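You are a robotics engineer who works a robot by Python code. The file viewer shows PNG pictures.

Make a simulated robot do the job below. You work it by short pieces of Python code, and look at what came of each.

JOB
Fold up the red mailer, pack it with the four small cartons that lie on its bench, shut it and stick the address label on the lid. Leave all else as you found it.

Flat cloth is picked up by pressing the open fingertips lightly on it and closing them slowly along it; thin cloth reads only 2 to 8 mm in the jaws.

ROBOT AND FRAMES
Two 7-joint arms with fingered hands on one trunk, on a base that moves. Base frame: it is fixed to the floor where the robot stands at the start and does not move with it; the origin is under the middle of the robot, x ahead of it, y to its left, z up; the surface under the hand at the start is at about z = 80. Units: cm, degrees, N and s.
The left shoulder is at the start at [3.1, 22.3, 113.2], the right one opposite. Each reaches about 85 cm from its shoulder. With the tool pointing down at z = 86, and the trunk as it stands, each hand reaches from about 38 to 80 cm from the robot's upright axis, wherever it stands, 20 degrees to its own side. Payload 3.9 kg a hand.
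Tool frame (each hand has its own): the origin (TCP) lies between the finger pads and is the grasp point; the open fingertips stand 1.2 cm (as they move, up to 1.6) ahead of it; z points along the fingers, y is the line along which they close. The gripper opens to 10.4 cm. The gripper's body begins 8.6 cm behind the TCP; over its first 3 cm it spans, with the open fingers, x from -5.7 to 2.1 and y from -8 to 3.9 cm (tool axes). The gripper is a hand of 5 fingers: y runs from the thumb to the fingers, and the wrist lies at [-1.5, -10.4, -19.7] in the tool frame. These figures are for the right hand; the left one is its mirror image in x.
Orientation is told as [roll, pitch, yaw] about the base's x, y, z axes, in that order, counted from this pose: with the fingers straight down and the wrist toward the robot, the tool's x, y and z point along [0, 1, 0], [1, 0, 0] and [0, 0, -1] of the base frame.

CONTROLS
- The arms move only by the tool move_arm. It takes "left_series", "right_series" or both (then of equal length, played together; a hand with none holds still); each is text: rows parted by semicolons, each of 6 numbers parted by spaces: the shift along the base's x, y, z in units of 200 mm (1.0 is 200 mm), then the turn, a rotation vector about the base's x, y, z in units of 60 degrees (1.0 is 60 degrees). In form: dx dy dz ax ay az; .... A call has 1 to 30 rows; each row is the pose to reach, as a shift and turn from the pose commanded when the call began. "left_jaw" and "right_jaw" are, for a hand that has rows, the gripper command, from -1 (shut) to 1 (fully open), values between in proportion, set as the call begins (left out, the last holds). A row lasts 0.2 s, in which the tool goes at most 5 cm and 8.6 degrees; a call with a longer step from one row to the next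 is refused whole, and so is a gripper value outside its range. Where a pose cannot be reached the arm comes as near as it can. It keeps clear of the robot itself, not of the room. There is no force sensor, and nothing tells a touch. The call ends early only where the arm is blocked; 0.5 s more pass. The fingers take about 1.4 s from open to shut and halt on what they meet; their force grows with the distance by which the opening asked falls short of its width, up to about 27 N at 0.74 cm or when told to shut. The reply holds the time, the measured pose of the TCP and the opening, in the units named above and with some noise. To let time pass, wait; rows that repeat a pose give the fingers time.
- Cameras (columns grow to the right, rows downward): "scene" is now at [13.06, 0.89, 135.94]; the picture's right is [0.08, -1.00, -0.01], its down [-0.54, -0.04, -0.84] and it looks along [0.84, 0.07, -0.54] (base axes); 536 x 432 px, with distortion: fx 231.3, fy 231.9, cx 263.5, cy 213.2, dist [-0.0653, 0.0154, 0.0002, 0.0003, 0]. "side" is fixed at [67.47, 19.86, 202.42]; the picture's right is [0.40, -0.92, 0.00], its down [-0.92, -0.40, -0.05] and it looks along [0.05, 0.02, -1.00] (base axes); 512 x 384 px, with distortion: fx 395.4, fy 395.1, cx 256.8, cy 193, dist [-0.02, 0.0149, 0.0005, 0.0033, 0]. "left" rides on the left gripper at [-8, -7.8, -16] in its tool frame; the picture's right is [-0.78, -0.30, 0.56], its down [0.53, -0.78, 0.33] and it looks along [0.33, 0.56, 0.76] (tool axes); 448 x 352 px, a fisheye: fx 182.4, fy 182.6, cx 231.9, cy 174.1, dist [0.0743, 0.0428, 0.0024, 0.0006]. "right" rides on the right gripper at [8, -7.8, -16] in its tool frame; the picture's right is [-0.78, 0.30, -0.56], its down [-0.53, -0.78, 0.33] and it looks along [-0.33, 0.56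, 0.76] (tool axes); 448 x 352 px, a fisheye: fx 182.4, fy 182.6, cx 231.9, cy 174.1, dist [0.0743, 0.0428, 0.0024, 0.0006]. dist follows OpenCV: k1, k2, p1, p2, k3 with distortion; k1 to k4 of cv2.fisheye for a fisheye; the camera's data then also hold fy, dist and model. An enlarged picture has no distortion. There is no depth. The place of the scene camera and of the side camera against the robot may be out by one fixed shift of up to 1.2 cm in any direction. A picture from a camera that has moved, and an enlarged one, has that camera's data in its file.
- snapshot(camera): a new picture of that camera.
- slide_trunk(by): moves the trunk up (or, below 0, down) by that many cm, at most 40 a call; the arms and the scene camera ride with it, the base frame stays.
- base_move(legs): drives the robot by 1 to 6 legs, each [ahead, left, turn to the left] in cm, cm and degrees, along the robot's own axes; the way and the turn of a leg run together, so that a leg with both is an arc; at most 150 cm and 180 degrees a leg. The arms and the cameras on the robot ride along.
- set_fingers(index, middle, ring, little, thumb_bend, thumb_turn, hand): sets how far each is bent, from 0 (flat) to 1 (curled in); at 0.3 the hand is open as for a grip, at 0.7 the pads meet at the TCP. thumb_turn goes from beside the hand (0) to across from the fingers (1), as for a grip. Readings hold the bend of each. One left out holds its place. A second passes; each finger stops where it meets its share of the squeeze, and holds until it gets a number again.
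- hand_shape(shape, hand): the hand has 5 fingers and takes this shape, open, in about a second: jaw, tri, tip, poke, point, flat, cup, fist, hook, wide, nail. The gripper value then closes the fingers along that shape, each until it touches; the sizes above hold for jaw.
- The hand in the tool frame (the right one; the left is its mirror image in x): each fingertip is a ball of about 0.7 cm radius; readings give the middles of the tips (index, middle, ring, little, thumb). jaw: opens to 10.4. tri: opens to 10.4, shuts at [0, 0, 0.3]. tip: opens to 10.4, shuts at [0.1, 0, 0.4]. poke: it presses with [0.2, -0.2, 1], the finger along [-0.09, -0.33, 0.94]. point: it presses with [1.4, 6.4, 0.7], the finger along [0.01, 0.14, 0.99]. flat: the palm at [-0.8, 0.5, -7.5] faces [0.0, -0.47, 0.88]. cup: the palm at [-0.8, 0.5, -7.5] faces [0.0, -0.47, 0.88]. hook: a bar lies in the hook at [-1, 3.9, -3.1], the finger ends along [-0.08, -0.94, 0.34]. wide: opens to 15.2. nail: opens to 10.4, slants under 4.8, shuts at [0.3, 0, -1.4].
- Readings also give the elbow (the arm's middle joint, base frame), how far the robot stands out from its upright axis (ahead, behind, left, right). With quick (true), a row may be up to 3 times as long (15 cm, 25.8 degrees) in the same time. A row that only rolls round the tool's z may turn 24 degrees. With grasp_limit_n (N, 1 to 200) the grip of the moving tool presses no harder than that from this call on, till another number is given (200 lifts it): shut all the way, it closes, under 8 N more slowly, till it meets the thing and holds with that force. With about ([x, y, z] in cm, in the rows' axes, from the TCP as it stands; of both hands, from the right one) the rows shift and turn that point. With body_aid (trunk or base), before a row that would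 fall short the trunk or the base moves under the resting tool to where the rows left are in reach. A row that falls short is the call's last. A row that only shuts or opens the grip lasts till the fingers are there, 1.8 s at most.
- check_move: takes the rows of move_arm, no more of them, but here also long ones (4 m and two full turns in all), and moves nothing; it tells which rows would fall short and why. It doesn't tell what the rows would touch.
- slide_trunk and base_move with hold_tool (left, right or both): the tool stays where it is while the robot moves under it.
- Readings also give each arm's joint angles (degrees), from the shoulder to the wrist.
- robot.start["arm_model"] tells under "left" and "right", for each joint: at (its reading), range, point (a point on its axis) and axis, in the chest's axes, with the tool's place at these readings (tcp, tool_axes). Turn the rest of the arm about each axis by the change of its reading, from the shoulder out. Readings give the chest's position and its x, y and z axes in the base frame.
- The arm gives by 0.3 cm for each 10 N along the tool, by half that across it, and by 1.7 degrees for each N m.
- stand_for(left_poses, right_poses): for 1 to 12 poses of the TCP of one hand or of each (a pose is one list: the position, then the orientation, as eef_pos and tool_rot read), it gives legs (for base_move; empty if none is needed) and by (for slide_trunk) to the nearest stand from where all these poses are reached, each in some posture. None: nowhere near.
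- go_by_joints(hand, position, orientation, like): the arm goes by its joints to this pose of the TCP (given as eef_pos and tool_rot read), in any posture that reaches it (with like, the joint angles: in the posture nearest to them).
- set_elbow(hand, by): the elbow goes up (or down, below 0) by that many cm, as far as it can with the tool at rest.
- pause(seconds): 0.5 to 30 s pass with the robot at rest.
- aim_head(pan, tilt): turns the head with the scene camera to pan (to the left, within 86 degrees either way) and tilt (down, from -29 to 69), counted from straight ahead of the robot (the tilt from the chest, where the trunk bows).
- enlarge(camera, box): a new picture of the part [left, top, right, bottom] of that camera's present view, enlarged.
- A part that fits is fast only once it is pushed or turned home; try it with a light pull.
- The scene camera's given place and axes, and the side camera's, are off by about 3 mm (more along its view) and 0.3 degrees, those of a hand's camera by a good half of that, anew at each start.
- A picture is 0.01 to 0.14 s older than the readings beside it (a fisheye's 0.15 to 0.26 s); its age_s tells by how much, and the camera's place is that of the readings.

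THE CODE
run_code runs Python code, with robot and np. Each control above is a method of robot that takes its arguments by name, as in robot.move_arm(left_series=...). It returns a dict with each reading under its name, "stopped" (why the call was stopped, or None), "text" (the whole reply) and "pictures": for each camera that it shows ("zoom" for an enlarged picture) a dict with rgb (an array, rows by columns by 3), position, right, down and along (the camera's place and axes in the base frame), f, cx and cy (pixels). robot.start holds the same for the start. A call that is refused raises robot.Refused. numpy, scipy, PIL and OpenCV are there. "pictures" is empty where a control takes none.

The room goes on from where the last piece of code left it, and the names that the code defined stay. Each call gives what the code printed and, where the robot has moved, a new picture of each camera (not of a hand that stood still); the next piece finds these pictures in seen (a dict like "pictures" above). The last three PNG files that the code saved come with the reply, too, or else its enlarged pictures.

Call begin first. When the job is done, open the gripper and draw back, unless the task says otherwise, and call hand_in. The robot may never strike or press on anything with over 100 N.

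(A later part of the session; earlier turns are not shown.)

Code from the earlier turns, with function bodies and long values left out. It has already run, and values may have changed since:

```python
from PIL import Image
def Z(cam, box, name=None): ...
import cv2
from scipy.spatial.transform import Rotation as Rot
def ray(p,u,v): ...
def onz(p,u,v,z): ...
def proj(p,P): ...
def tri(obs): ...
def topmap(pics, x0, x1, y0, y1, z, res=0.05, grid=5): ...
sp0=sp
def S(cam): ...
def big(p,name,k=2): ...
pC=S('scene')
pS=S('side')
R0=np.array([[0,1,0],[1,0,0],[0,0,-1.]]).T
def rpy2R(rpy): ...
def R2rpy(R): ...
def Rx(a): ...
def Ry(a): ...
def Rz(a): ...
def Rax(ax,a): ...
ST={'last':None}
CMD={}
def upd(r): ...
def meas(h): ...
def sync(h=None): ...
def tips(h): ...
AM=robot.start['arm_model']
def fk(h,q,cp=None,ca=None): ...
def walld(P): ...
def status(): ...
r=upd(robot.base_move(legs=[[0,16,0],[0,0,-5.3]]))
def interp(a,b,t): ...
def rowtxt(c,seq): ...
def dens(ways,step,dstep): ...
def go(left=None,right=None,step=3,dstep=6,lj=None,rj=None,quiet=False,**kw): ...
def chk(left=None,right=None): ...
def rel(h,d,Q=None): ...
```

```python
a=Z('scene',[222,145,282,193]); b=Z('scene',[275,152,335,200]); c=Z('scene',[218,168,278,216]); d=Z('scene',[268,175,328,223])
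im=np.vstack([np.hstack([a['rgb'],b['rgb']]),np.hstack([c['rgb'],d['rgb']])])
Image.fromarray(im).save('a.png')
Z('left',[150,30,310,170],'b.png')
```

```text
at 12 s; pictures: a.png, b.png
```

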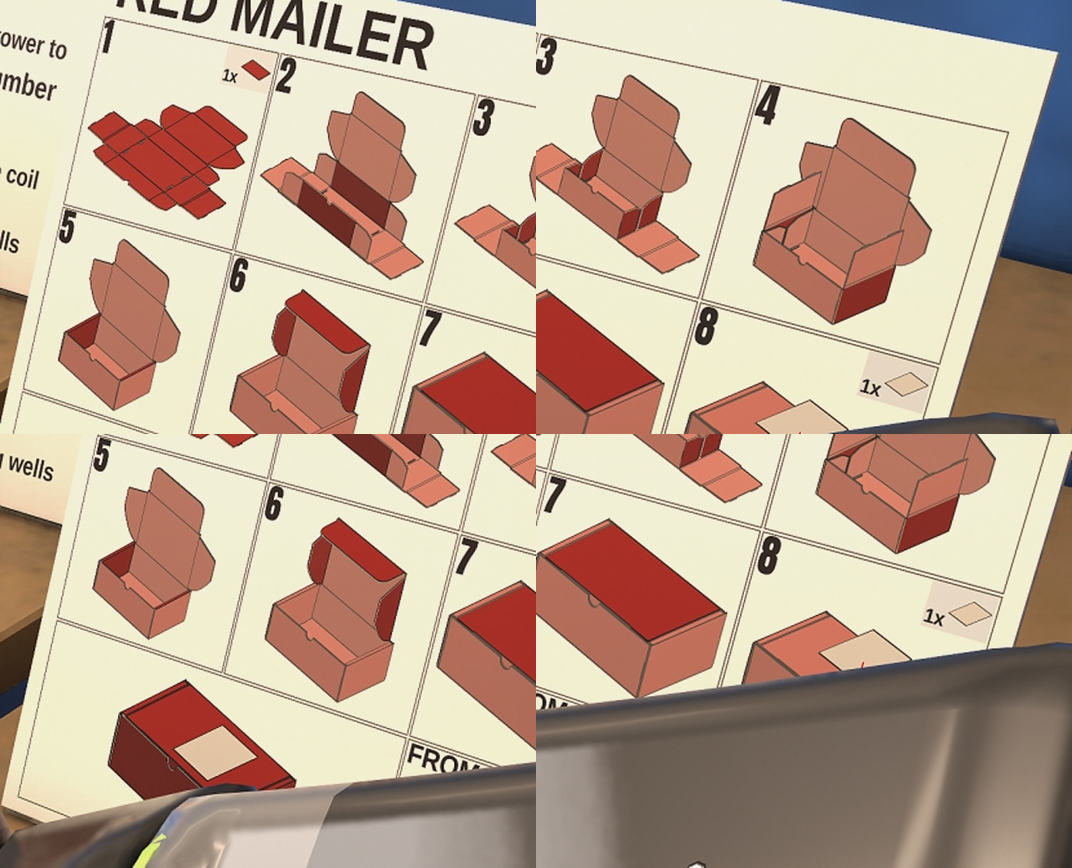

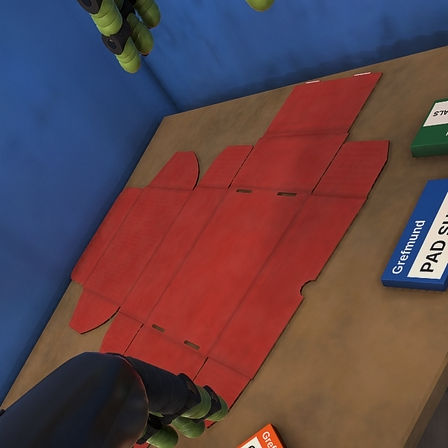

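```python
robot.aim_head(pan=-20,tilt=35)
FT={}
def SF(h,**k):
    return upd(robot.set_fingers(hand=h,**k))
def HS(h,s): return upd(robot.hand_shape(hand=h,shape=s))
for b in [0,0.1,0.2,0.3,0.4,0.5,0.6,0.7,0.8,0.9,1.0]:
    r=SF('right',index=b,middle=b,ring=b,little=b,thumb_bend=0.0,thumb_turn=0.0)
    FT[b]=np.array(r['right_fingertips']); print(b,r['right_bend'],r['right_fingertips'])
r=SF('right',index=0,middle=0,ring=0,little=0)
TT={}
for t in [0,0.5,1.0]:
  for b in [0,0.3,0.5,0.7,1.0]:
    r=SF('right',thumb_bend=b,thumb_turn=t); TT[(t,b)]=np.array(r['right_fingertips'][4]); print('thumb',t,b,r['right_bend'][4:],r['right_fingertips'][4])
r=HS('right','jaw')
```

```text
0 [0.01, 0.0, 0.01, 0.0, 0.04, 0.45] [[1.23, 9.45, -2.31], [-1.07, 10.55, -1.89], [-3.25, 9.74, -2.35], [-5.39, 7.55, -3.62], [7.58, -7.15, -3.47]]
0.1 [0.09, 0.1, 0.1, 0.08, 0.03, 0.05] [[0.94, 8.53, -1.25], [-0.97, 9.14, -0.62], [-3.1, 8.61, -1.33], [-4.94, 7.18, -3.1], [10.7, -4.65, -8.45]]
0.2 [0.21, 0.2, 0.2, 0.19, 0.0, 0.02] [[0.8, 7.28, -0.44], [-1.05, 7.55, 0.14], [-2.87, 7.44, -0.61], [-4.65, 6.56, -2.46], [10.71, -4.6, -9.02]]
0.3 [0.31, 0.3, 0.3, 0.31, 0.0, 0.02] [[0.51, 5.88, 0.27], [-1.07, 5.9, 0.39], [-2.8, 5.91, -0.01], [-4.32, 5.5, -1.81], [10.71, -4.6, -9.02]]
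0.4 [0.4, 0.4, 0.4, 0.41, 0.0, 0.02] [[0.61, 4.58, 0.44], [-1.1, 4.65, 0.4], [-2.8, 4.69, -0.01], [-4.32, 4.57, -1.34], [10.71, -4.6, -9.02]]
0.5 [0.5, 0.5, 0.5, 0.42, 0.0, 0.02] [[0.64, 3.31, 0.39], [-1.05, 3.25, 0.38], [-2.89, 3.38, 0.03], [-4.53, 4.39, -1.3], [10.71, -4.6, -9.02]]
0.6 [0.6, 0.6, 0.6, 0.45, 0.0, 0.02] [[0.6, 1.92, 0.3], [-1.08, 1.99, 0.38], [-2.83, 2.11, 0.02], [-4.76, 3.86, -1.16], [10.71, -4.6, -9.02]]
0.7 [0.7, 0.69, 0.7, 0.54, 0.0, 0.02] [[0.65, 0.71, 0.53], [-1.15, 0.83, 0.36], [-2.85, 0.85, -0.01], [-4.15, 2.62, -0.88], [10.71, -4.6, -9.02]]
0.8 [0.76, 0.79, 0.79, 0.6, 0.0, 0.02] [[0.6, -0.67, -0.58], [-1.05, -1.0, -1.39], [-2.46, -1.07, -1.82], [-4.11, 1.68, -0.94], [10.71, -4.6, -9.02]]
0.9 [0.84, 0.89, 0.89, 0.66, 0.0, 0.02] [[0.41, -1.6, -2.23], [-0.88, -1.39, -3.7], [-2.35, -1.71, -4.23], [-4.12, 1.01, -1.02], [10.71, -4.6, -9.02]]
1.0 [0.92, 0.99, 0.99, 0.72, 0.0, 0.02] [[0.35, -1.66, -4.18], [-0.91, -0.79, -5.68], [-2.51, -1.08, -6.24], [-4.04, 0.11, -1.22], [10.71, -4.6, -9.02]]
thumb 0 0 [0.0, 0.02] [10.71, -4.6, -9.02]
thumb 0 0.3 [0.35, 0.04] [10.76, -2.82, -7.92]
thumb 0 0.5 [0.39, 0.09] [10.13, -0.41, -7.38]
thumb 0 0.7 [0.33, 0.07] [9.62, 1.36, -6.65]
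thumb 0 1.0 [0.99, 0.26] [5.47, 4.11, -5.02]
thumb 0.5 0 [0.05, 0.43] [7.37, -6.92, -3.13]
thumb 0.5 0.3 [0.3, 0.49] [7.23, -5.53, -2.13]
thumb 0.5 0.5 [0.32, 0.57] [6.89, -4.45, -1.76]
thumb 0.5 0.7 [0.32, 0.5] [6.39, -1.92, -1.01]
thumb 0.5 1.0 [0.97, 0.25] [3.61, 3.44, -3.5]
thumb 1.0 0 [0.2, 0.49] [6.9, -6.83, -2.49]
thumb 1.0 0.3 [0.32, 0.99] [0.19, -5.97, 0.16]
thumb 1.0 0.5 [0.32, 1.0] [-0.13, -4.83, 0.31]
thumb 1.0 0.7 [0.32, 1.0] [-0.11, -1.49, 0.48]
thumb 1.0 1.0 [0.75, 0.9] [0.36, 1.5, -0.26]
at 50 s; pictures: scene, side
```

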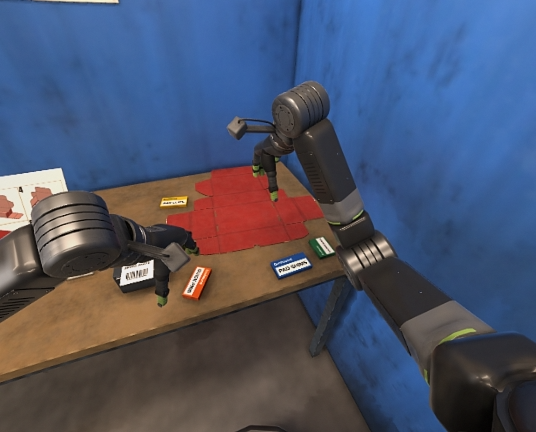

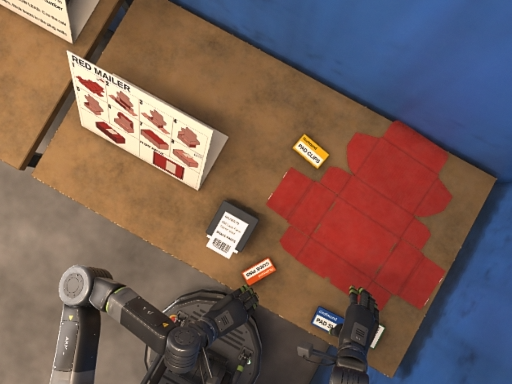

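```python
go(left=([40,32,104],rpy2R([0,0,-20])))
tg=([50,-2,104],rpy2R([0,0,65]))
print(chk(right=tg))
go(right=tg)
robot.aim_head(pan=-15,tilt=30)
def planemap(pics,O,A,B,a0,a1,b0,b1,res=0.05,grid=2):
    # picture right=+A, up=+B
    aa=np.arange(a0,a1,res); bb=np.arange(b1,b0,-res)
    Bm,Am=np.meshgrid(bb,aa,indexing='ij')
    P=np.array(O)+Am.ravel()[:,None]*np.array(A)+Bm.ravel()[:,None]*np.array(B)
    out=np.zeros(Am.shape+(3,),np.uint8)
    for p in pics:
        uv=proj(p,P).reshape(Am.shape+(2,)).astype(np.float32)
        h,w=p['rgb'].shape[:2]
        m=(uv[...,0]>=0)&(uv[...,0]<=w-1)&(uv[...,1]>=0)&(uv[...,1]<=h-1)
        im=cv2.remap(np.ascontiguousarray(p['rgb']),uv[...,0],uv[...,1],cv2.INTER_CUBIC)
        out[m]=im[m]
    if grid:
        for b in np.arange(np.ceil(b0/grid)*grid,b1,grid):
            r=int(round((b1-b)/res)); cv2.putText(out,'%g'%b,(2,r+3),cv2.FONT_HERSHEY_SIMPLEX,0.35,(255,255,0),1)
            for a in np.arange(np.ceil(a0/grid)*grid,a1,grid):
                cv2.drawMarker(out,(int(round((a-a0)/res)),r),(0,255,255),cv2.MARKER_CROSS,5,1)
        for a in np.arange(np.ceil(a0/grid)*grid,a1,grid):
            cv2.putText(out,'%g'%a,(int(round((a-a0)/res))-4,10),cv2.FONT_HERSHEY_SIMPLEX,0.35,(255,255,0),1)
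    return out
def Zat(cam,P,half,name=None,p=None):
    p=S(cam) if p is None else p
    u,v=proj(p,P)[0]; h,w=p['rgb'].shape[:2]
    d=np.linalg.norm(np.array(P)-p['position']); k=half/d*p['f']
    kx=k*(w/h if cam in('scene','side') else 1)
    box=[max(0,u-kx),max(0,v-k),min(w,u+kx),min(h,v+k)]
    return Z(cam,box,name)
def prof(h,lab):
    p,R=meas(h); z=Zat('scene',p+R@[0,0,-8],17)
    m=planemap([z],p+R@[0.3*(1 if h=='right' else -1),0,0],R[:,1],-R[:,2],-13,13,-3,20,res=0.065)
    for t in ST['last'][h+'_fingertips']:
        cv2.circle(m,(int((t[1]+13)/0.065),int((20+t[2])/0.065)),3,(255,0,0),-1)
    cv2.putText(m,lab,(200,30),cv2.FONT_HERSHEY_SIMPLEX,0.6,(255,255,255),2)
    print(lab,ST['last'][h+'_finger_gap'],ST['last'][h+'_bend'],ST['last'][h+'_fingertips'])
    return m
def jaw(h,v,**kw):
    a={h+'_series':'0 0 0 0 0 0; 0 0 0 0 0 0',h+'_jaw':v}; a.update(kw)
    return upd(robot.move_arm(**a))
ims=[]
for s in ['jaw','poke','point','flat','hook','nail']:
    HS('right',s); ims.append(prof('right',s))
for v in [-0.2,-0.6,-1]:
    jaw('right',v); ims.append(prof('right','nail %g'%v))
Image.fromarray(np.vstack([np.hstack(ims[i:i+3]) for i in (0,3,6)])).save('a.png')
```

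```text
left pos [ 39.9   32.41 104.12] rpy [  0.    0.2 -19.9] gap 10.39 q [ 79  58 -47 136  74 -97  54] elb [ 26.  64. 110.] err [-0.1   0.41  0.12] 0.2deg
right pos [ 53.98  -9.09 105.13] rpy [ 0.   0.2 -5.2] gap 10.17 q [  66   19  -19   99   27 -115   23] elb [ 29. -19. 100.] err [-0.16  0.05  0.07] 0.0deg
base [0.13, 16.53, -5.6] chest [-0.83, 16.58, 113.44] t 52.2 stopped None
every row is in reach
right fingertips at the last pose, as now bent (base frame): [[51.8, 3.5, 103.7], [53.4, 2.8, 103.6], [55.0, 2.2, 104.0], [56.0, 1.1, 105.7], [47.4, -7.4, 103.8]]
left pos [ 39.9   32.41 104.13] rpy [  0.    0.2 -19.9] gap 10.39 q [ 79  58 -47 136  74 -97  54] elb [ 26.  64. 110.] err [-0.1   0.41  0.13] 0.2deg
right pos [ 49.9   -2.07 103.88] rpy [ 0.   0.2 65. ] gap 10.17 q [  71   28  -31   90   80 -101  -22] elb [ 27. -23. 103.] err [-0.1  -0.07 -0.12] 0.2deg
base [0.13, 16.53, -5.6] chest [-0.83, 16.58, 113.42] t 55.3 stopped None
jaw 10.17 [0.31, 0.3, 0.3, 0.34, 0.3, 0.97] [[0.59, 5.78, 0.34], [-1.11, 5.89, 0.41], [-2.8, 5.95, -0.02], [-4.19, 5.38, -1.72], [0.02, -5.95, 0.3]]
poke 0.01 [0.68, 0.9, 0.92, 0.92, 1.0, 0.94] [[0.26, 0.4, 0.36], [-0.94, -0.34, -4.25], [-2.44, -0.57, -4.99], [-3.75, -0.83, -5.53], [1.13, 0.07, -3.65]]
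point 0.01 [0.27, 0.96, 0.98, 0.95, 0.97, 0.59] [[1.4, 6.57, -0.05], [-1.03, -0.8, -5.2], [-2.55, -0.98, -5.93], [-3.81, -0.97, -5.9], [1.81, 3.32, -2.74]]
flat 0.01 [0.0, 0.06, 0.05, 0.16, 0.33, 0.18] [[1.19, 9.42, -2.32], [-1.17, 9.7, -1.09], [-3.29, 9.22, -1.91], [-5.73, 6.59, -2.69], [4.21, 5.61, -4.69]]
hook 3.98 [0.57, 0.49, 0.53, 0.61, 0.78, 0.14] [[0.72, 3.49, -1.67], [-1.05, 4.01, -0.81], [-2.82, 3.42, -1.4], [-4.72, 2.67, -2.77], [4.76, 4.96, -4.34]]
nail 9.32 [0.32, 0.91, 0.92, 0.93, 0.32, 0.93] [[0.14, 5.56, 0.37], [-0.95, -0.34, -4.44], [-2.59, -0.59, -5.12], [-3.81, -0.64, -5.71], [0.46, -5.53, 0.25]]
nail -0.2 4.04 [0.65, 0.93, 0.95, 0.96, 0.41, 1.0] [[0.1, 2.79, -1.38], [-0.92, -0.44, -4.65], [-2.5, -0.69, -5.52], [-3.63, -0.79, -6.17], [0.08, -2.92, -1.48]]
nail -0.6 1.94 [0.72, 0.93, 0.95, 0.96, 0.5, 1.0] [[0.35, 1.67, -1.32], [-0.92, -0.44, -4.65], [-2.5, -0.69, -5.52], [-3.62, -0.8, -6.09], [0.2, -1.73, -1.59]]
nail -1 0.02 [0.77, 0.94, 0.96, 0.97, 0.51, 1.0] [[0.37, 0.3, -1.45], [-0.91, -0.36, -4.89], [-2.45, -0.77, -5.74], [-3.58, -0.7, -6.25], [0.3, -0.7, -1.55]]
at 69 s; pictures: scene, right, left, side, a.png
```

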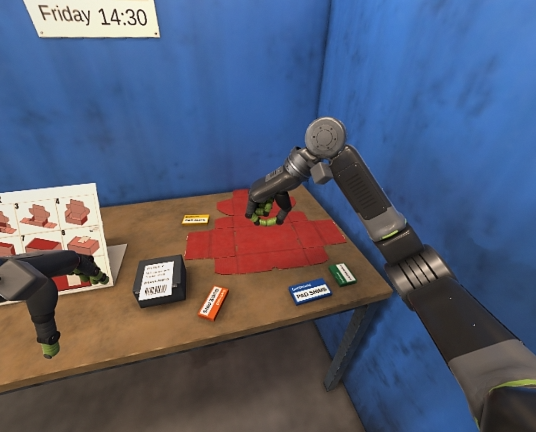

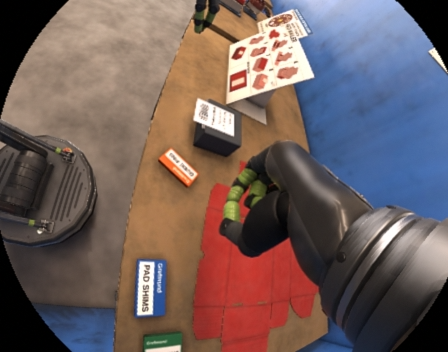

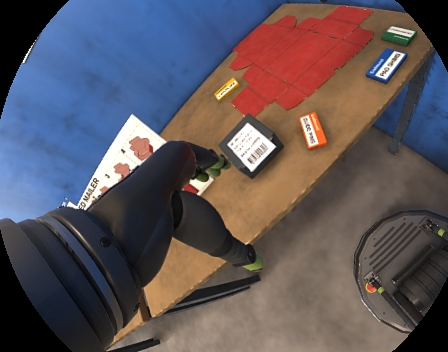

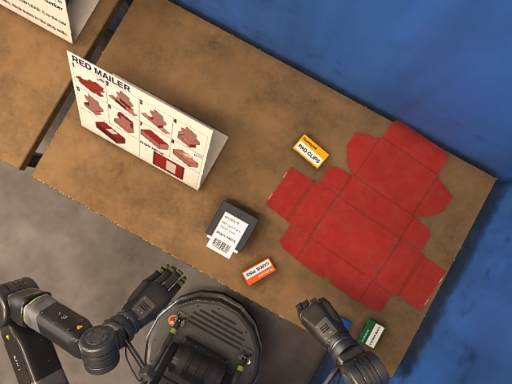

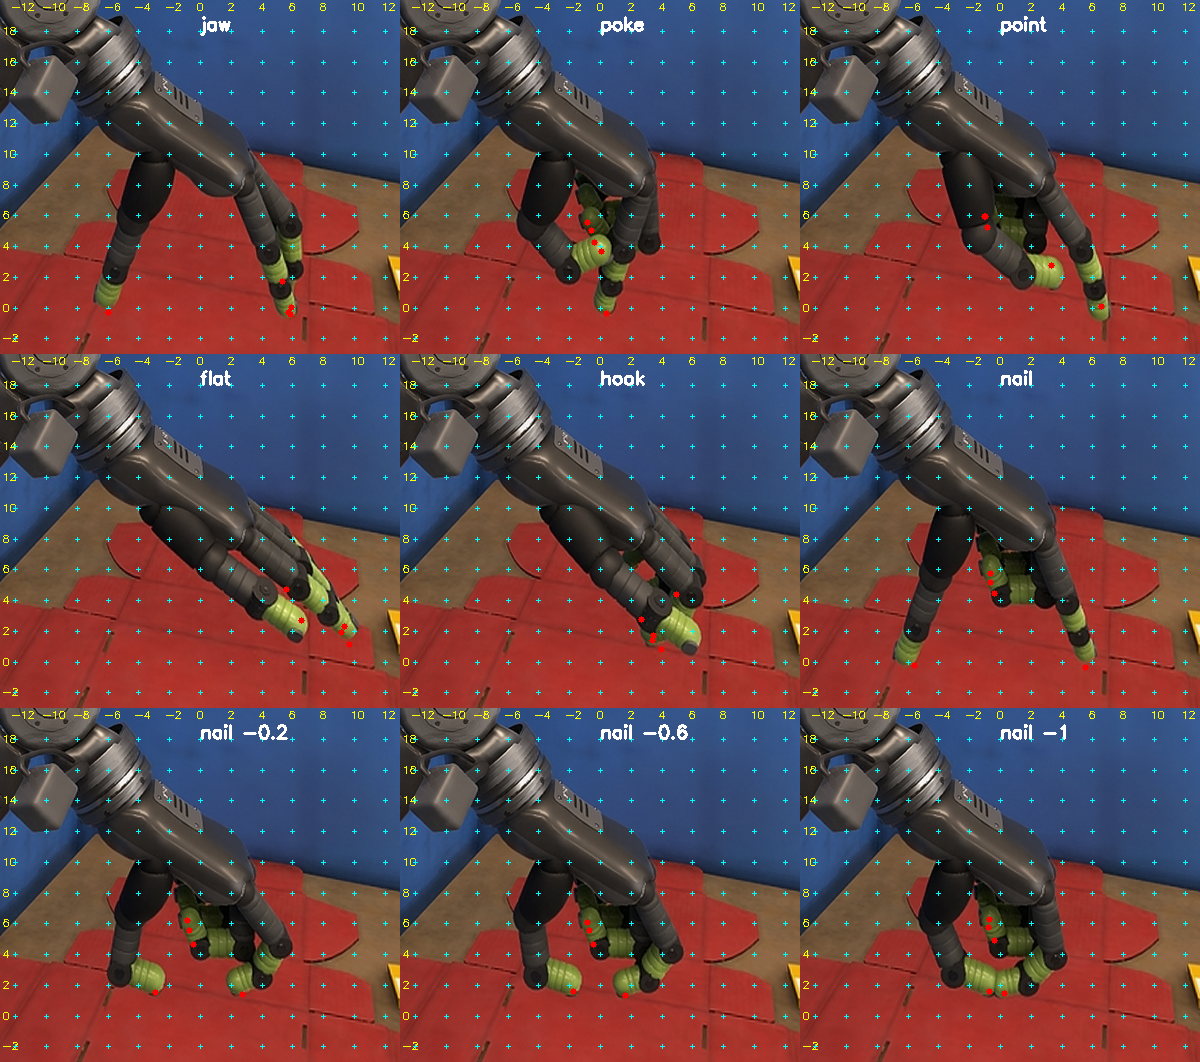

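```python
def pm(r,c): return np.array([120-r*0.075,35-c*0.075,80.2])
feats={'sLB':pm(548,474),'sLF':pm(654,455),'sRB':pm(603,768),'sRF':pm(710,748),'notch':pm(826,572),'cBL':pm(393,506),'cBR':pm(447,796),'wL':pm(465,255),'wR':pm(606,1003),'eL':pm(686,345),'eR':pm(779,836)}
def local(p,P,h=3,res=0.04):
    return topmap([p],P[0]-h,P[0]+h,P[1]-h,P[1]+h,P[2],res=res,grid=0)
def redness(m):
    m=m.astype(np.float32); return (m[...,0]-m[...,1])/(m.sum(-1)+30)
ref={}
pS=S('side')
for k,P in feats.items():
    z=Zat('side',P,11,p=pS); ref[k]=(z,redness(local(z,P,2.2)))
OBS=[]
def observe(cam,tag):
    p0=S(cam); n=0
    for k,P in feats.items():
        u,v=proj(p0,P)[0]; h,w=p0['rgb'].shape[:2]
        if not(25<u<w-25 and 25<v<h-25): continue
        z=Zat(cam,P,9,p=p0)
        m=redness(local(z,P,4.6))
        c=cv2.matchTemplate(m,ref[k][1],cv2.TM_CCOEFF_NORMED)
        _,s,_,(cx,cy)=cv2.minMaxLoc(c)
        dx=-(cy-(c.shape[0]-1)/2)*0.04; dy=-(cx-(c.shape[1]-1)/2)*0.04
        if s>0.72:
            Q=P+[dx,dy,0]; OBS.append((cam,tag,k,np.array(z['position']),Q)); print(cam,tag,k,'%.2f'%s,np.array([dx,dy]))
observe('scene',0); observe('left',0); observe('right',0)
HS('right','jaw')
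go(right=([62,-14,97],rpy2R([0,0,0])),quiet=True); observe('right',1)
go(right=([58,-12,100],rpy2R([0,-30,10])),left=([55,14,100],rpy2R([0,0,-5]))); observe('right',2); observe('left',2)
```

```text
scene 0 sLB 0.99 [ 0.54 -1.16]
scene 0 sLF 0.99 [ 0.46 -1.16]
scene 0 sRB 0.99 [ 0.82 -1.34]
scene 0 sRF 0.99 [ 0.74 -1.38]
scene 0 notch 0.99 [ 0.52 -1.28]
scene 0 cBL 0.96 [ 0.54 -1.08]
scene 0 wL 1.00 [ 0.3  -1.02]
scene 0 wR 0.99 [ 1.02 -1.64]
scene 0 eL 0.99 [ 0.38 -1.16]
scene 0 eR 0.99 [ 0.74 -1.46]
left 0 sLB 0.99 [-0.1  -0.56]
left 0 sLF 0.99 [-0.14 -0.52]
left 0 sRB 0.99 [-0.26 -0.54]
left 0 sRF 0.98 [-0.3  -0.46]
left 0 notch 0.99 [-0.24 -0.48]
left 0 cBL 0.94 [-0.1  -0.56]
left 0 cBR 0.94 [-0.3  -0.66]
left 0 wL 1.00 [ 0.02 -0.54]
left 0 eL 0.99 [-0.14 -0.48]
left 0 eR 0.99 [-0.34 -0.42]
right 0 sRB 0.99 [-0.22 -0.38]
right 0 sRF 0.98 [-0.22 -0.38]
right 0 notch 0.99 [-0.24 -0.4 ]
right 0 cBR 0.94 [-0.34 -0.58]
right 1 sLB 0.96 [ 0.1  -0.88]
right 1 sLF 0.96 [ 0.1 -0.8]
right 1 sRB 0.99 [-0.1  -0.78]
right 1 sRF 0.98 [-0.14 -0.66]
right 1 notch 1.00 [ 0.08 -0.56]
right 1 cBL 0.95 [ 0.1 -1. ]
right 1 wL 1.00 [ 0.26 -0.94]
right 1 eL 0.99 [ 0.22 -0.8 ]
left pos [54.87 13.9  99.98] rpy [-0.1  0.  -4.9] gap 10.39 q [ 85  18 -66  95  47 -98  65] elb [ 37.  44. 109.] err [-0.13 -0.1  -0.02] 0.1deg
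right pos [ 57.88 -12.04 100.05] rpy [  0.3 -30.1   9.6] gap 10.29 q [ 46  43 -25 109  38 -60  22] elb [ 17. -29.  96.] err [-0.12 -0.04  0.05] 0.4deg
base [0.13, 16.53, -5.6] chest [-0.86, 16.54, 113.53] t 75.2 stopped None
right 2 sLB 0.95 [-0.14 -0.4 ]
right 2 sLF 0.94 [-0.14 -0.4 ]
right 2 notch 0.99 [-0.16 -0.32]
right 2 cBL 0.93 [-0.14 -0.32]
right 2 wL 1.00 [-0.14 -0.38]
right 2 wR 0.99 [-0.1 -0.4]
right 2 eL 0.99 [-0.14 -0.4 ]
right 2 eR 0.99 [-0.14 -0.3 ]
left 2 sLB 0.98 [-0.22 -0.32]
left 2 sLF 0.99 [-0.26 -0.28]
left 2 sRB 0.99 [-0.34 -0.3 ]
left 2 sRF 0.98 [-0.38 -0.26]
left 2 notch 0.99 [-0.32 -0.24]
left 2 cBL 0.96 [-0.22 -0.36]
left 2 cBR 0.96 [-0.38 -0.38]
left 2 wL 1.00 [-0.18 -0.22]
left 2 wR 0.98 [-0.38 -0.32]
left 2 eL 0.99 [-0.26 -0.24]
at 75 s; pictures: scene, right, left, side, 208_zoom.png, 209_zoom.png, 210_zoom.png
```

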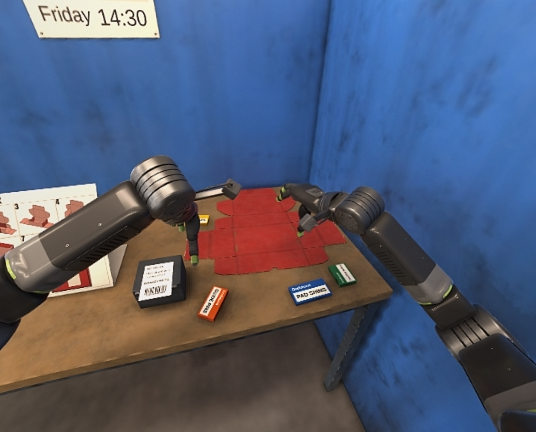

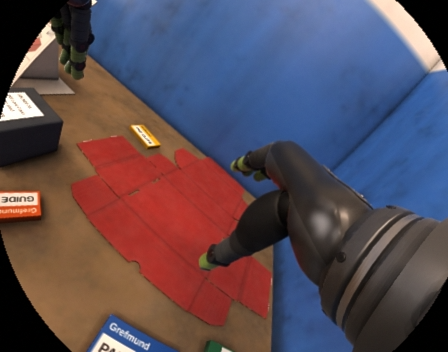

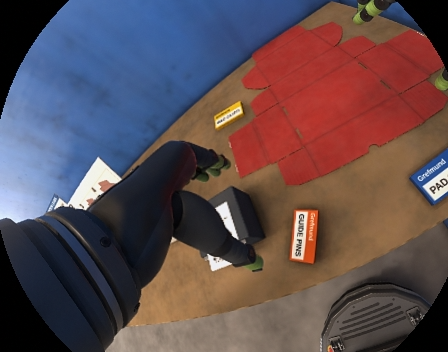

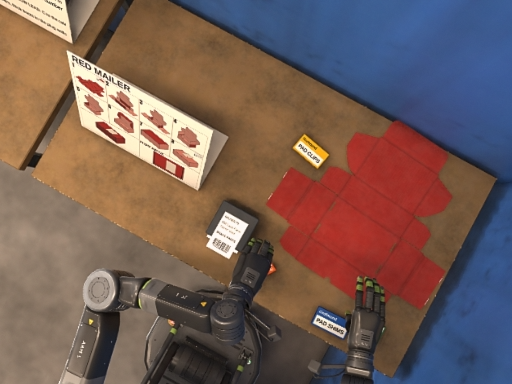

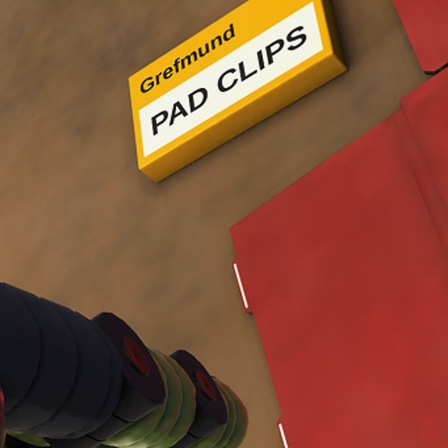

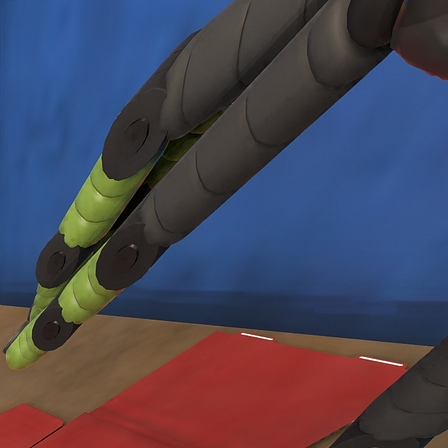

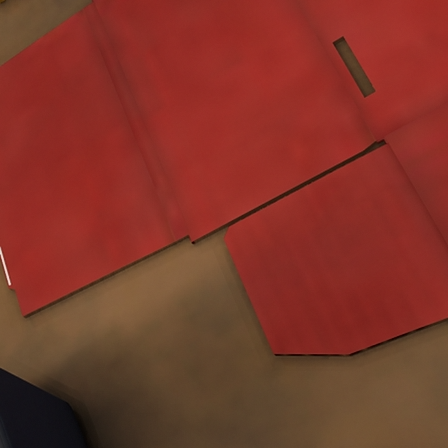

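```python
from scipy.optimize import least_squares
robot.aim_head(pan=-10,tilt=45); robot.pause(seconds=1)
go(left=([44,26,104],rpy2R([0,0,-20])),right=([48,-18,103],rpy2R([0,-20,20])),quiet=True); upd(robot.pause(seconds=1))
import io,contextlib
with contextlib.redirect_stdout(io.StringIO()):
    observe('scene',3); observe('left',3); observe('right',3)
keys=list(feats)
def res(x):
    ss=x[0:3]; sc=x[3:6]; z=x[6]; F=x[7:].reshape(-1,2); out=[]
    for i,k in enumerate(keys):
        o=np.array(pS['position']); d=feats[k]-o; o2=o+ss; P=o2+d*(z-o2[2])/d[2]; out+=list((P[:2]-F[i])*2)
    for cam,tag,k,o,Q in OBS:
        d=Q-o; o2=o+(sc if cam=='scene' else 0); P=o2+d*(z-o2[2])/d[2]
        out+=list((P[:2]-F[keys.index(k)])*(0.3 if (cam,tag)==('right',1) else 1))
    out+=list(ss*0.05)+list(sc*0.05)
    return np.array(out)
s=least_squares(res,np.r_[np.zeros(6),80.2,np.array([feats[k][:2] for k in keys]).ravel()])
print('side',s.x[:3],'scene',s.x[3:6],'z',s.x[6],'rms',np.sqrt(np.mean(s.fun**2)))
rr=s.fun[2*len(keys):-6].reshape(-1,2)
import collections
g=collections.defaultdict(list)
for o,e in zip(OBS,rr): g[o[:2]].append(e)
for k in g: print(k,np.mean(g[k],0),np.std(g[k],0))
```

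```text
STOPPED stopped in row 5 (right hand): the arm was blocked; the commanded pose is now the measured one
left pos [ 48.28  20.77 102.4 ] rpy [ -0.2  -0.2 -13.7] gap 10.40 q [  83   33  -60  116   56 -101   61] elb [ 35.  52. 109.] err [ 4.28 -5.23 -1.6 ] 6.3deg
right pos [ 52.55 -15.15 101.69] rpy [ -0.2 -24.5  15.2] gap 10.29 q [ 45  53 -20 113  56 -64  15] elb [ 13. -33.  99.] err [ 4.55  2.85 -1.31] 6.6deg
base [0.12, 16.55, -5.6] chest [-0.86, 16.47, 113.54] t 78.7 stopped stopped in row 5 (right hand): the arm was blocked; the commanded pose is now the measured one
Traceback (most recent call last):
  File "code15", line 4, in <module>
    go(left=([44,26,104],rpy2R([0,0,-20])),right=([48,-18,103],rpy2R([0,-20,20])),quiet=True); upd(robot.pause(seconds=1))
    ~~^^^^^^^^^^^^^^^^^^^^^^^^^^^^^^^^^^^^^^^^^^^^^^^^^^^^^^^^^^^^^^^^^^^^^^^^^^^^^^^^^^^^^^^
  File "code10", line 41, in go
    raise RuntimeError('move stopped')
RuntimeError: move stopped
at 79 s; pictures: scene, right, left, side
```

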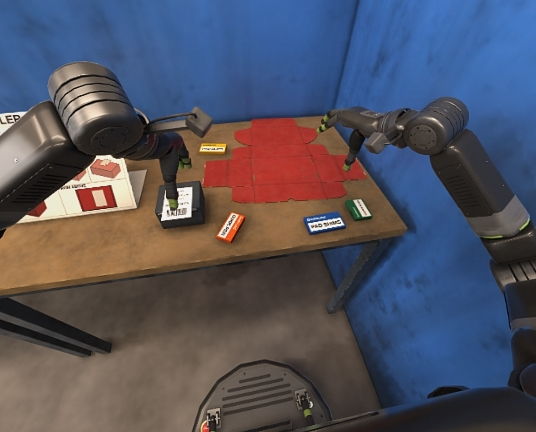

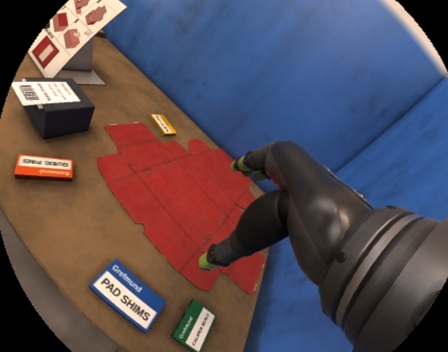

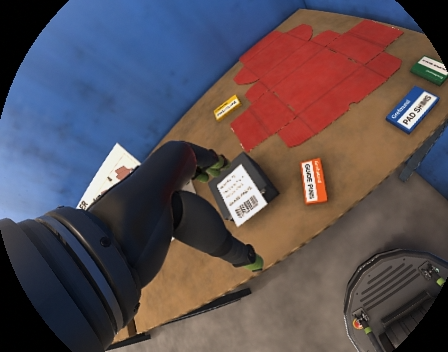

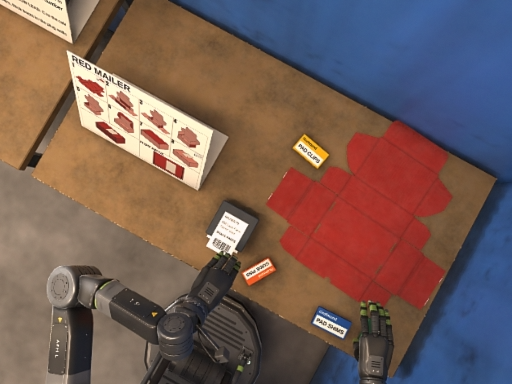

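```python
r=upd(robot.set_elbow(hand='right',by=-6)); status()
r=upd(robot.base_move(legs=[[0,8,0]])); sync(); status()
print(r['stands out'])
for h in ['left','right']:
    m=AM[h]; P=fk(h,r[h+'_joint angles'])[2]; print(h,P, walld(P))
    print(np.linalg.norm(P[3]-P[1]),np.linalg.norm(P[5]-P[3]))
```

```text
left pos [ 48.25  20.76 102.22] rpy [ -0.2  -0.2 -13.7] gap 10.40 q [  83   32  -60  116   56 -101   62] elb [ 35.  52. 109.] err [-0.03 -0.01 -0.18] 0.0deg
right pos [ 52.59 -15.13 101.65] rpy [  0.1 -24.5  15.3] gap 10.29 q [ 40  37  -4 113  49 -78   4] elb [ 16. -27.  93.] err [ 0.04  0.02 -0.04] 0.4deg
base [0.13, 16.52, -5.6] chest [-0.77, 16.6, 113.52] t 79.8 stopped None
left pos [ 49.09  28.73 102.26] rpy [ -0.2  -0.2 -13.6] gap 10.40 q [  83   32  -60  116   56 -100   61] elb [ 35.  60. 109.] err [0. 0. 0.] 0.0deg
right pos [ 53.36  -7.21 101.77] rpy [ -0.1 -24.6  15.5] gap 10.29 q [ 40  37  -4 113  49 -78   4] elb [ 17. -19.  93.] err [0. 0. 0.] 0.0deg
base [0.82, 24.66, -5.4] chest [0.05, 24.45, 113.44] t 81.4 stopped None
[62.4, 39.4, 45.8, 49.5]
left [[  5.34  39.35 113.08]
 [  5.96  46.27 113.08]
 [ 14.56  50.79 111.53]
 [ 35.57  59.77 108.71]
 [ 38.08  51.21 112.95]
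 [ 39.17  32.69 121.82]
 [ 42.41  31.9  117.45]] [ 79.02  85.97  91.26 102.13  93.83  75.49  75.  ]
32.82716585644004 30.30764206887753
right [[  2.53   8.78 113.05]
 [  1.89   1.85 113.05]
 [  5.89  -4.48 106.69]
 [ 16.9  -19.28  92.93]
 [ 24.2  -18.2   99.51]
 [ 36.7  -13.34 115.09]
 [ 41.37 -12.06 112.48]] [48.32 41.35 35.42 21.69 23.43 29.42 31.12]
32.81290402163195 30.306506256668314
at 81 s; pictures: scene, right, left, side
```

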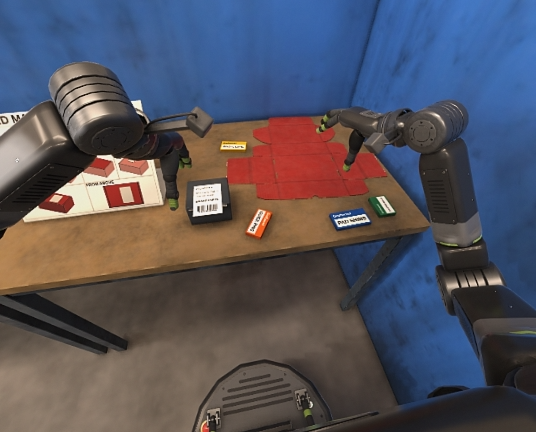

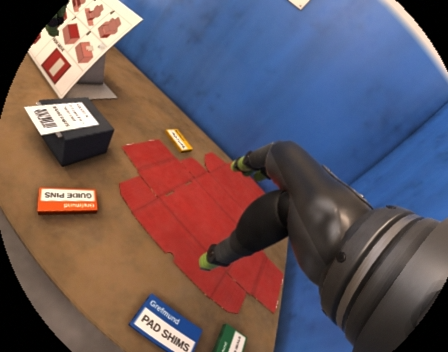

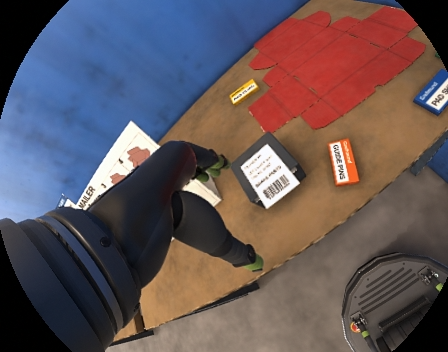

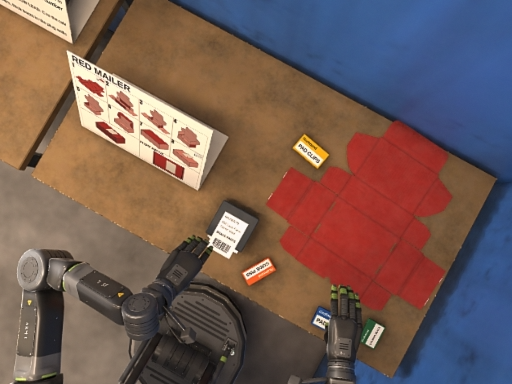

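```python
import io,contextlib,collections
from scipy.optimize import least_squares
robot.aim_head(pan=-20,tilt=42); upd(robot.pause(seconds=1))
with contextlib.redirect_stdout(io.StringIO()):
    observe('scene',3); observe('left',3); observe('right',3)
keys=list(feats)
def res(x):
    ss=x[0:3]; sc=x[3:6]; z=x[6]; F=x[7:].reshape(-1,2); out=[]
    for i,k in enumerate(keys):
        o=np.array(pS['position']); d=feats[k]-o; o2=o+ss; P=o2+d*(z-o2[2])/d[2]; out+=list((P[:2]-F[i])*2)
    for cam,tag,k,o,Q in OBS:
        d=Q-o; o2=o+(sc if cam=='scene' else 0); P=o2+d*(z-o2[2])/d[2]
        out+=list((P[:2]-F[keys.index(k)])*(0.3 if (cam,tag)==('right',1) else 1))
    out+=list(ss*0.05)+list(sc*0.05)
    return np.array(out)
s=least_squares(res,np.r_[np.zeros(6),80.2,np.array([feats[k][:2] for k in keys]).ravel()])
print('side',s.x[:3],'scene',s.x[3:6],'z',s.x[6],'rms',np.sqrt(np.mean(s.fun**2)))
rr=s.fun[2*len(keys):-6].reshape(-1,2)
g=collections.defaultdict(list)
for o,e in zip(OBS,rr): g[o[:2]].append(e)
for k in g: print(k,np.mean(g[k],0),np.std(g[k],0))
Image.fromarray(np.zeros((8,8,3),np.uint8)).save('a.png')
```

```text
side [-0.33 -0.4  -0.15] scene [-0.43  0.67 -0.2 ] z 80.36565109303083 rms 0.15852293173111706
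('scene', 0) [ 0.11 -0.12] [0.23 0.11]
('left', 0) [-0.03 -0.04] [0.11 0.06]
('right', 0) [-0.05 -0.07] [0.05 0.06]
('right', 1) [ 0.09 -0.14] [0.04 0.05]
('right', 2) [ 0.04 -0.04] [0.05 0.07]
('left', 2) [-0.07  0.11] [0.06 0.04]
('scene', 3) [-0.11  0.12] [0.46 0.1 ]
('left', 3) [-0.04 -0.02] [0.08 0.04]
('right', 3) [0.14 0.06] [0.06 0.04]
at 84 s; pictures: scene, side, a.png
```

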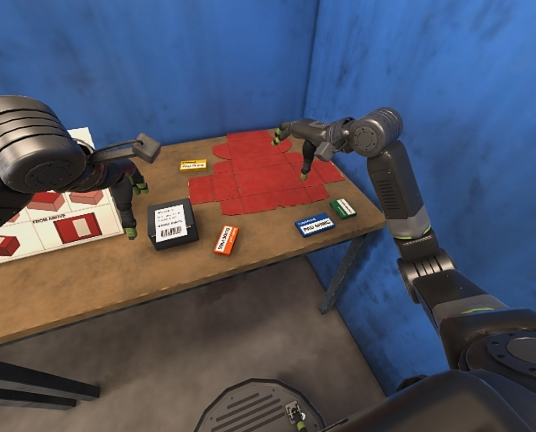

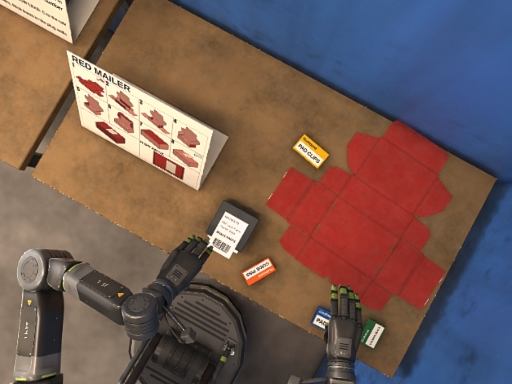

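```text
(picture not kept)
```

```python
SOBS=[]
for i,(pan,tilt) in enumerate([(-20,42),(-35,30),(-5,50),(-30,55),(0,30)]):
    robot.aim_head(pan=pan,tilt=tilt); upd(robot.pause(seconds=0.5))
    n=len(OBS)
    with contextlib.redirect_stdout(io.StringIO()): observe('scene',10+i)
    z=Z('scene',[200,150,300,230]); A=np.array([z['right'],z['down'],z['along']]).T
    SOBS+= [(o,A) for o in OBS[n:]]; del OBS[n:]
HOBS=[o for o in OBS if o[0]!='scene']
def res(x):
    ss=x[0:3]; sc=x[3:6]; z=x[6]; rv=x[7:10]; rs=x[10:13]; F=x[13:].reshape(-1,2); out=[]
    for i,k in enumerate(keys):
        o=np.array(pS['position']); d=Rot.from_rotvec(np.radians(rs)).apply(feats[k]-o); o2=o+ss; P=o2+d*(z-o2[2])/d[2]; out+=list((P[:2]-F[i])*2)
    for cam,tag,k,o,Q in HOBS:
        d=Q-o; P=o+d*(z-o[2])/d[2]
        out+=list((P[:2]-F[keys.index(k)])*(0.3 if (cam,tag)==('right',1) else 1))
    for (cam,tag,k,o,Q),A in SOBS:
        d=Rot.from_rotvec(A@np.radians(rv)).apply(Q-o); o2=o+sc; P=o2+d*(z-o2[2])/d[2]
        out+=list((P[:2]-F[keys.index(k)]))
    out+=list(ss*0.1)+list(sc*0.1)+list(rv*0.2)+list(rs*0.3)
    return np.array(out)
s=least_squares(res,np.r_[np.zeros(6),80.2,np.zeros(6),np.array([feats[k][:2] for k in keys]).ravel()])
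print('side',s.x[:3],s.x[10:13],'scene',s.x[3:6],s.x[7:10],'z',s.x[6],'rms',np.sqrt(np.mean(s.fun**2)))
rr=s.fun[2*len(keys):-12].reshape(-1,2)
g=collections.defaultdict(list)
for o,e in zip(HOBS+[o for o,A in SOBS],rr): g[o[:2]].append(e)
for k in g: print(k,len(g[k]),np.mean(g[k],0),np.std(g[k],0))
CAL=s.x[:13].copy()
Image.fromarray(np.zeros((8,8,3),np.uint8)).save('a.png')
```

```text
side [ 0.16 -1.25  0.15] [ 0.41  0.2  -0.16] scene [-0.57  0.36  0.3 ] [-0.26 -0.19  0.43] z 80.37140503603604 rms 0.17925190801296945
('left', 0) 10 [-0.04 -0.03] [0.06 0.06]
('right', 0) 4 [-0.02 -0.06] [0.05 0.06]
('right', 1) 8 [ 0.09 -0.14] [0.03 0.05]
('right', 2) 8 [ 0.03 -0.05] [0.11 0.09]
('left', 2) 10 [-0.07  0.1 ] [0.05 0.07]
('left', 3) 10 [-0.05 -0.01] [0.06 0.04]
('right', 3) 8 [0.13 0.05] [0.1  0.07]
('scene', 10) 10 [-0.17 -0.  ] [0.53 0.07]
('scene', 11) 10 [ 0.   -0.06] [0.15 0.09]
('scene', 12) 11 [-0.01 -0.01] [0.07 0.08]
('scene', 13) 11 [-0.03 -0.01] [0.05 0.08]
('scene', 14) 11 [0.19 0.07] [0.18 0.46]
at 92 s; pictures: scene, side, a.png
```

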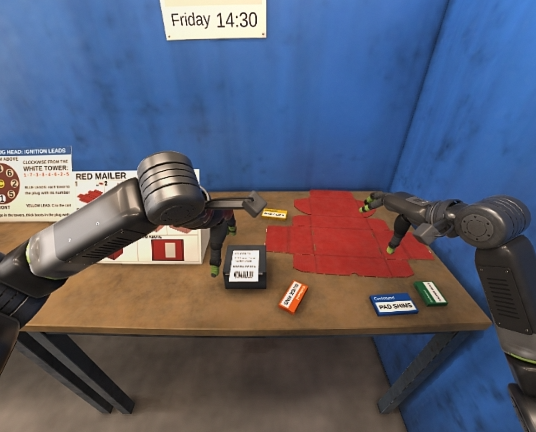

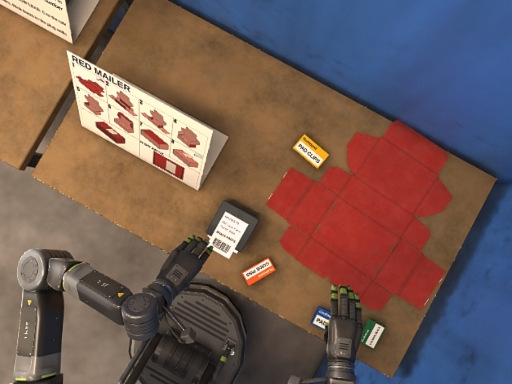

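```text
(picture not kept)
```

```python
s=least_squares(res,s.x,loss='cauchy',f_scale=0.12)
print('side',s.x[:3],s.x[10:13],'scene',s.x[3:6],s.x[7:10],'z',s.x[6],'med',np.median(abs(s.fun)))
CAL=s.x[:13].copy()
def fix(cam,p):
    if p.get('fixed') or cam not in('side','scene'): return p
    p=dict(p); p['fixed']=True
    A=np.array([p['right'],p['down'],p['along']]).T
    if cam=='side':
        p['position']=np.array(p['position'])+CAL[0:3]; Q=Rot.from_rotvec(np.radians(CAL[10:13])).as_matrix()
    else:
        p['position']=np.array(p['position'])+CAL[3:6]; Q=Rot.from_rotvec(A@np.radians(CAL[7:10])).as_matrix()
    A=Q@A; p['right'],p['down'],p['along']=A.T
    return p
def S(cam): return fix(cam,robot.snapshot(camera=cam)['pictures'][cam])
def Z(cam, box, name=None):
    p=fix(cam,robot.enlarge(camera=cam, box=[int(round(b)) for b in box])['pictures']['zoom'])
    if name: Image.fromarray(p['rgb']).save(name)
    return p
spf=[fix('side',p) for p in sp0]
def sp_fix(P): 
    u,v=proj(sp0[0],P)[0]; return onz(spf[0],u,v,80.35)
F={k:sp_fix(feats[k]) for k in feats}
C=np.mean([F[k] for k in ['sLB','sLF','sRB','sRF']],0)
ua=(F['sRB']+F['sRF']-F['sLB']-F['sLF']); ua/=np.linalg.norm(ua); va=np.cross([0,0,1],ua)
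print(C,ua,va,np.degrees(np.arctan2(va[1],va[0])))
m=planemap(spf,C,ua,va,-31,1,-18,41,res=0.05,grid=2); Image.fromarray(m).save('a.png')
m=planemap(spf,C,ua,va,-1,31,-18,41,res=0.05,grid=2); Image.fromarray(m).save('b.png')
```

```text
side [-0.04 -0.59 -0.  ] [ 0.1   0.1  -0.15] scene [-0.42  0.54  0.11] [-0.21 -0.05  0.55] z 80.36214694164397 med 0.04417580324032233
[ 72.49 -11.17  80.35] [-0.19 -0.98  0.  ] [ 0.98 -0.19  0.  ] -10.865952051078128
at 92 s; pictures: a.png, b.png
```

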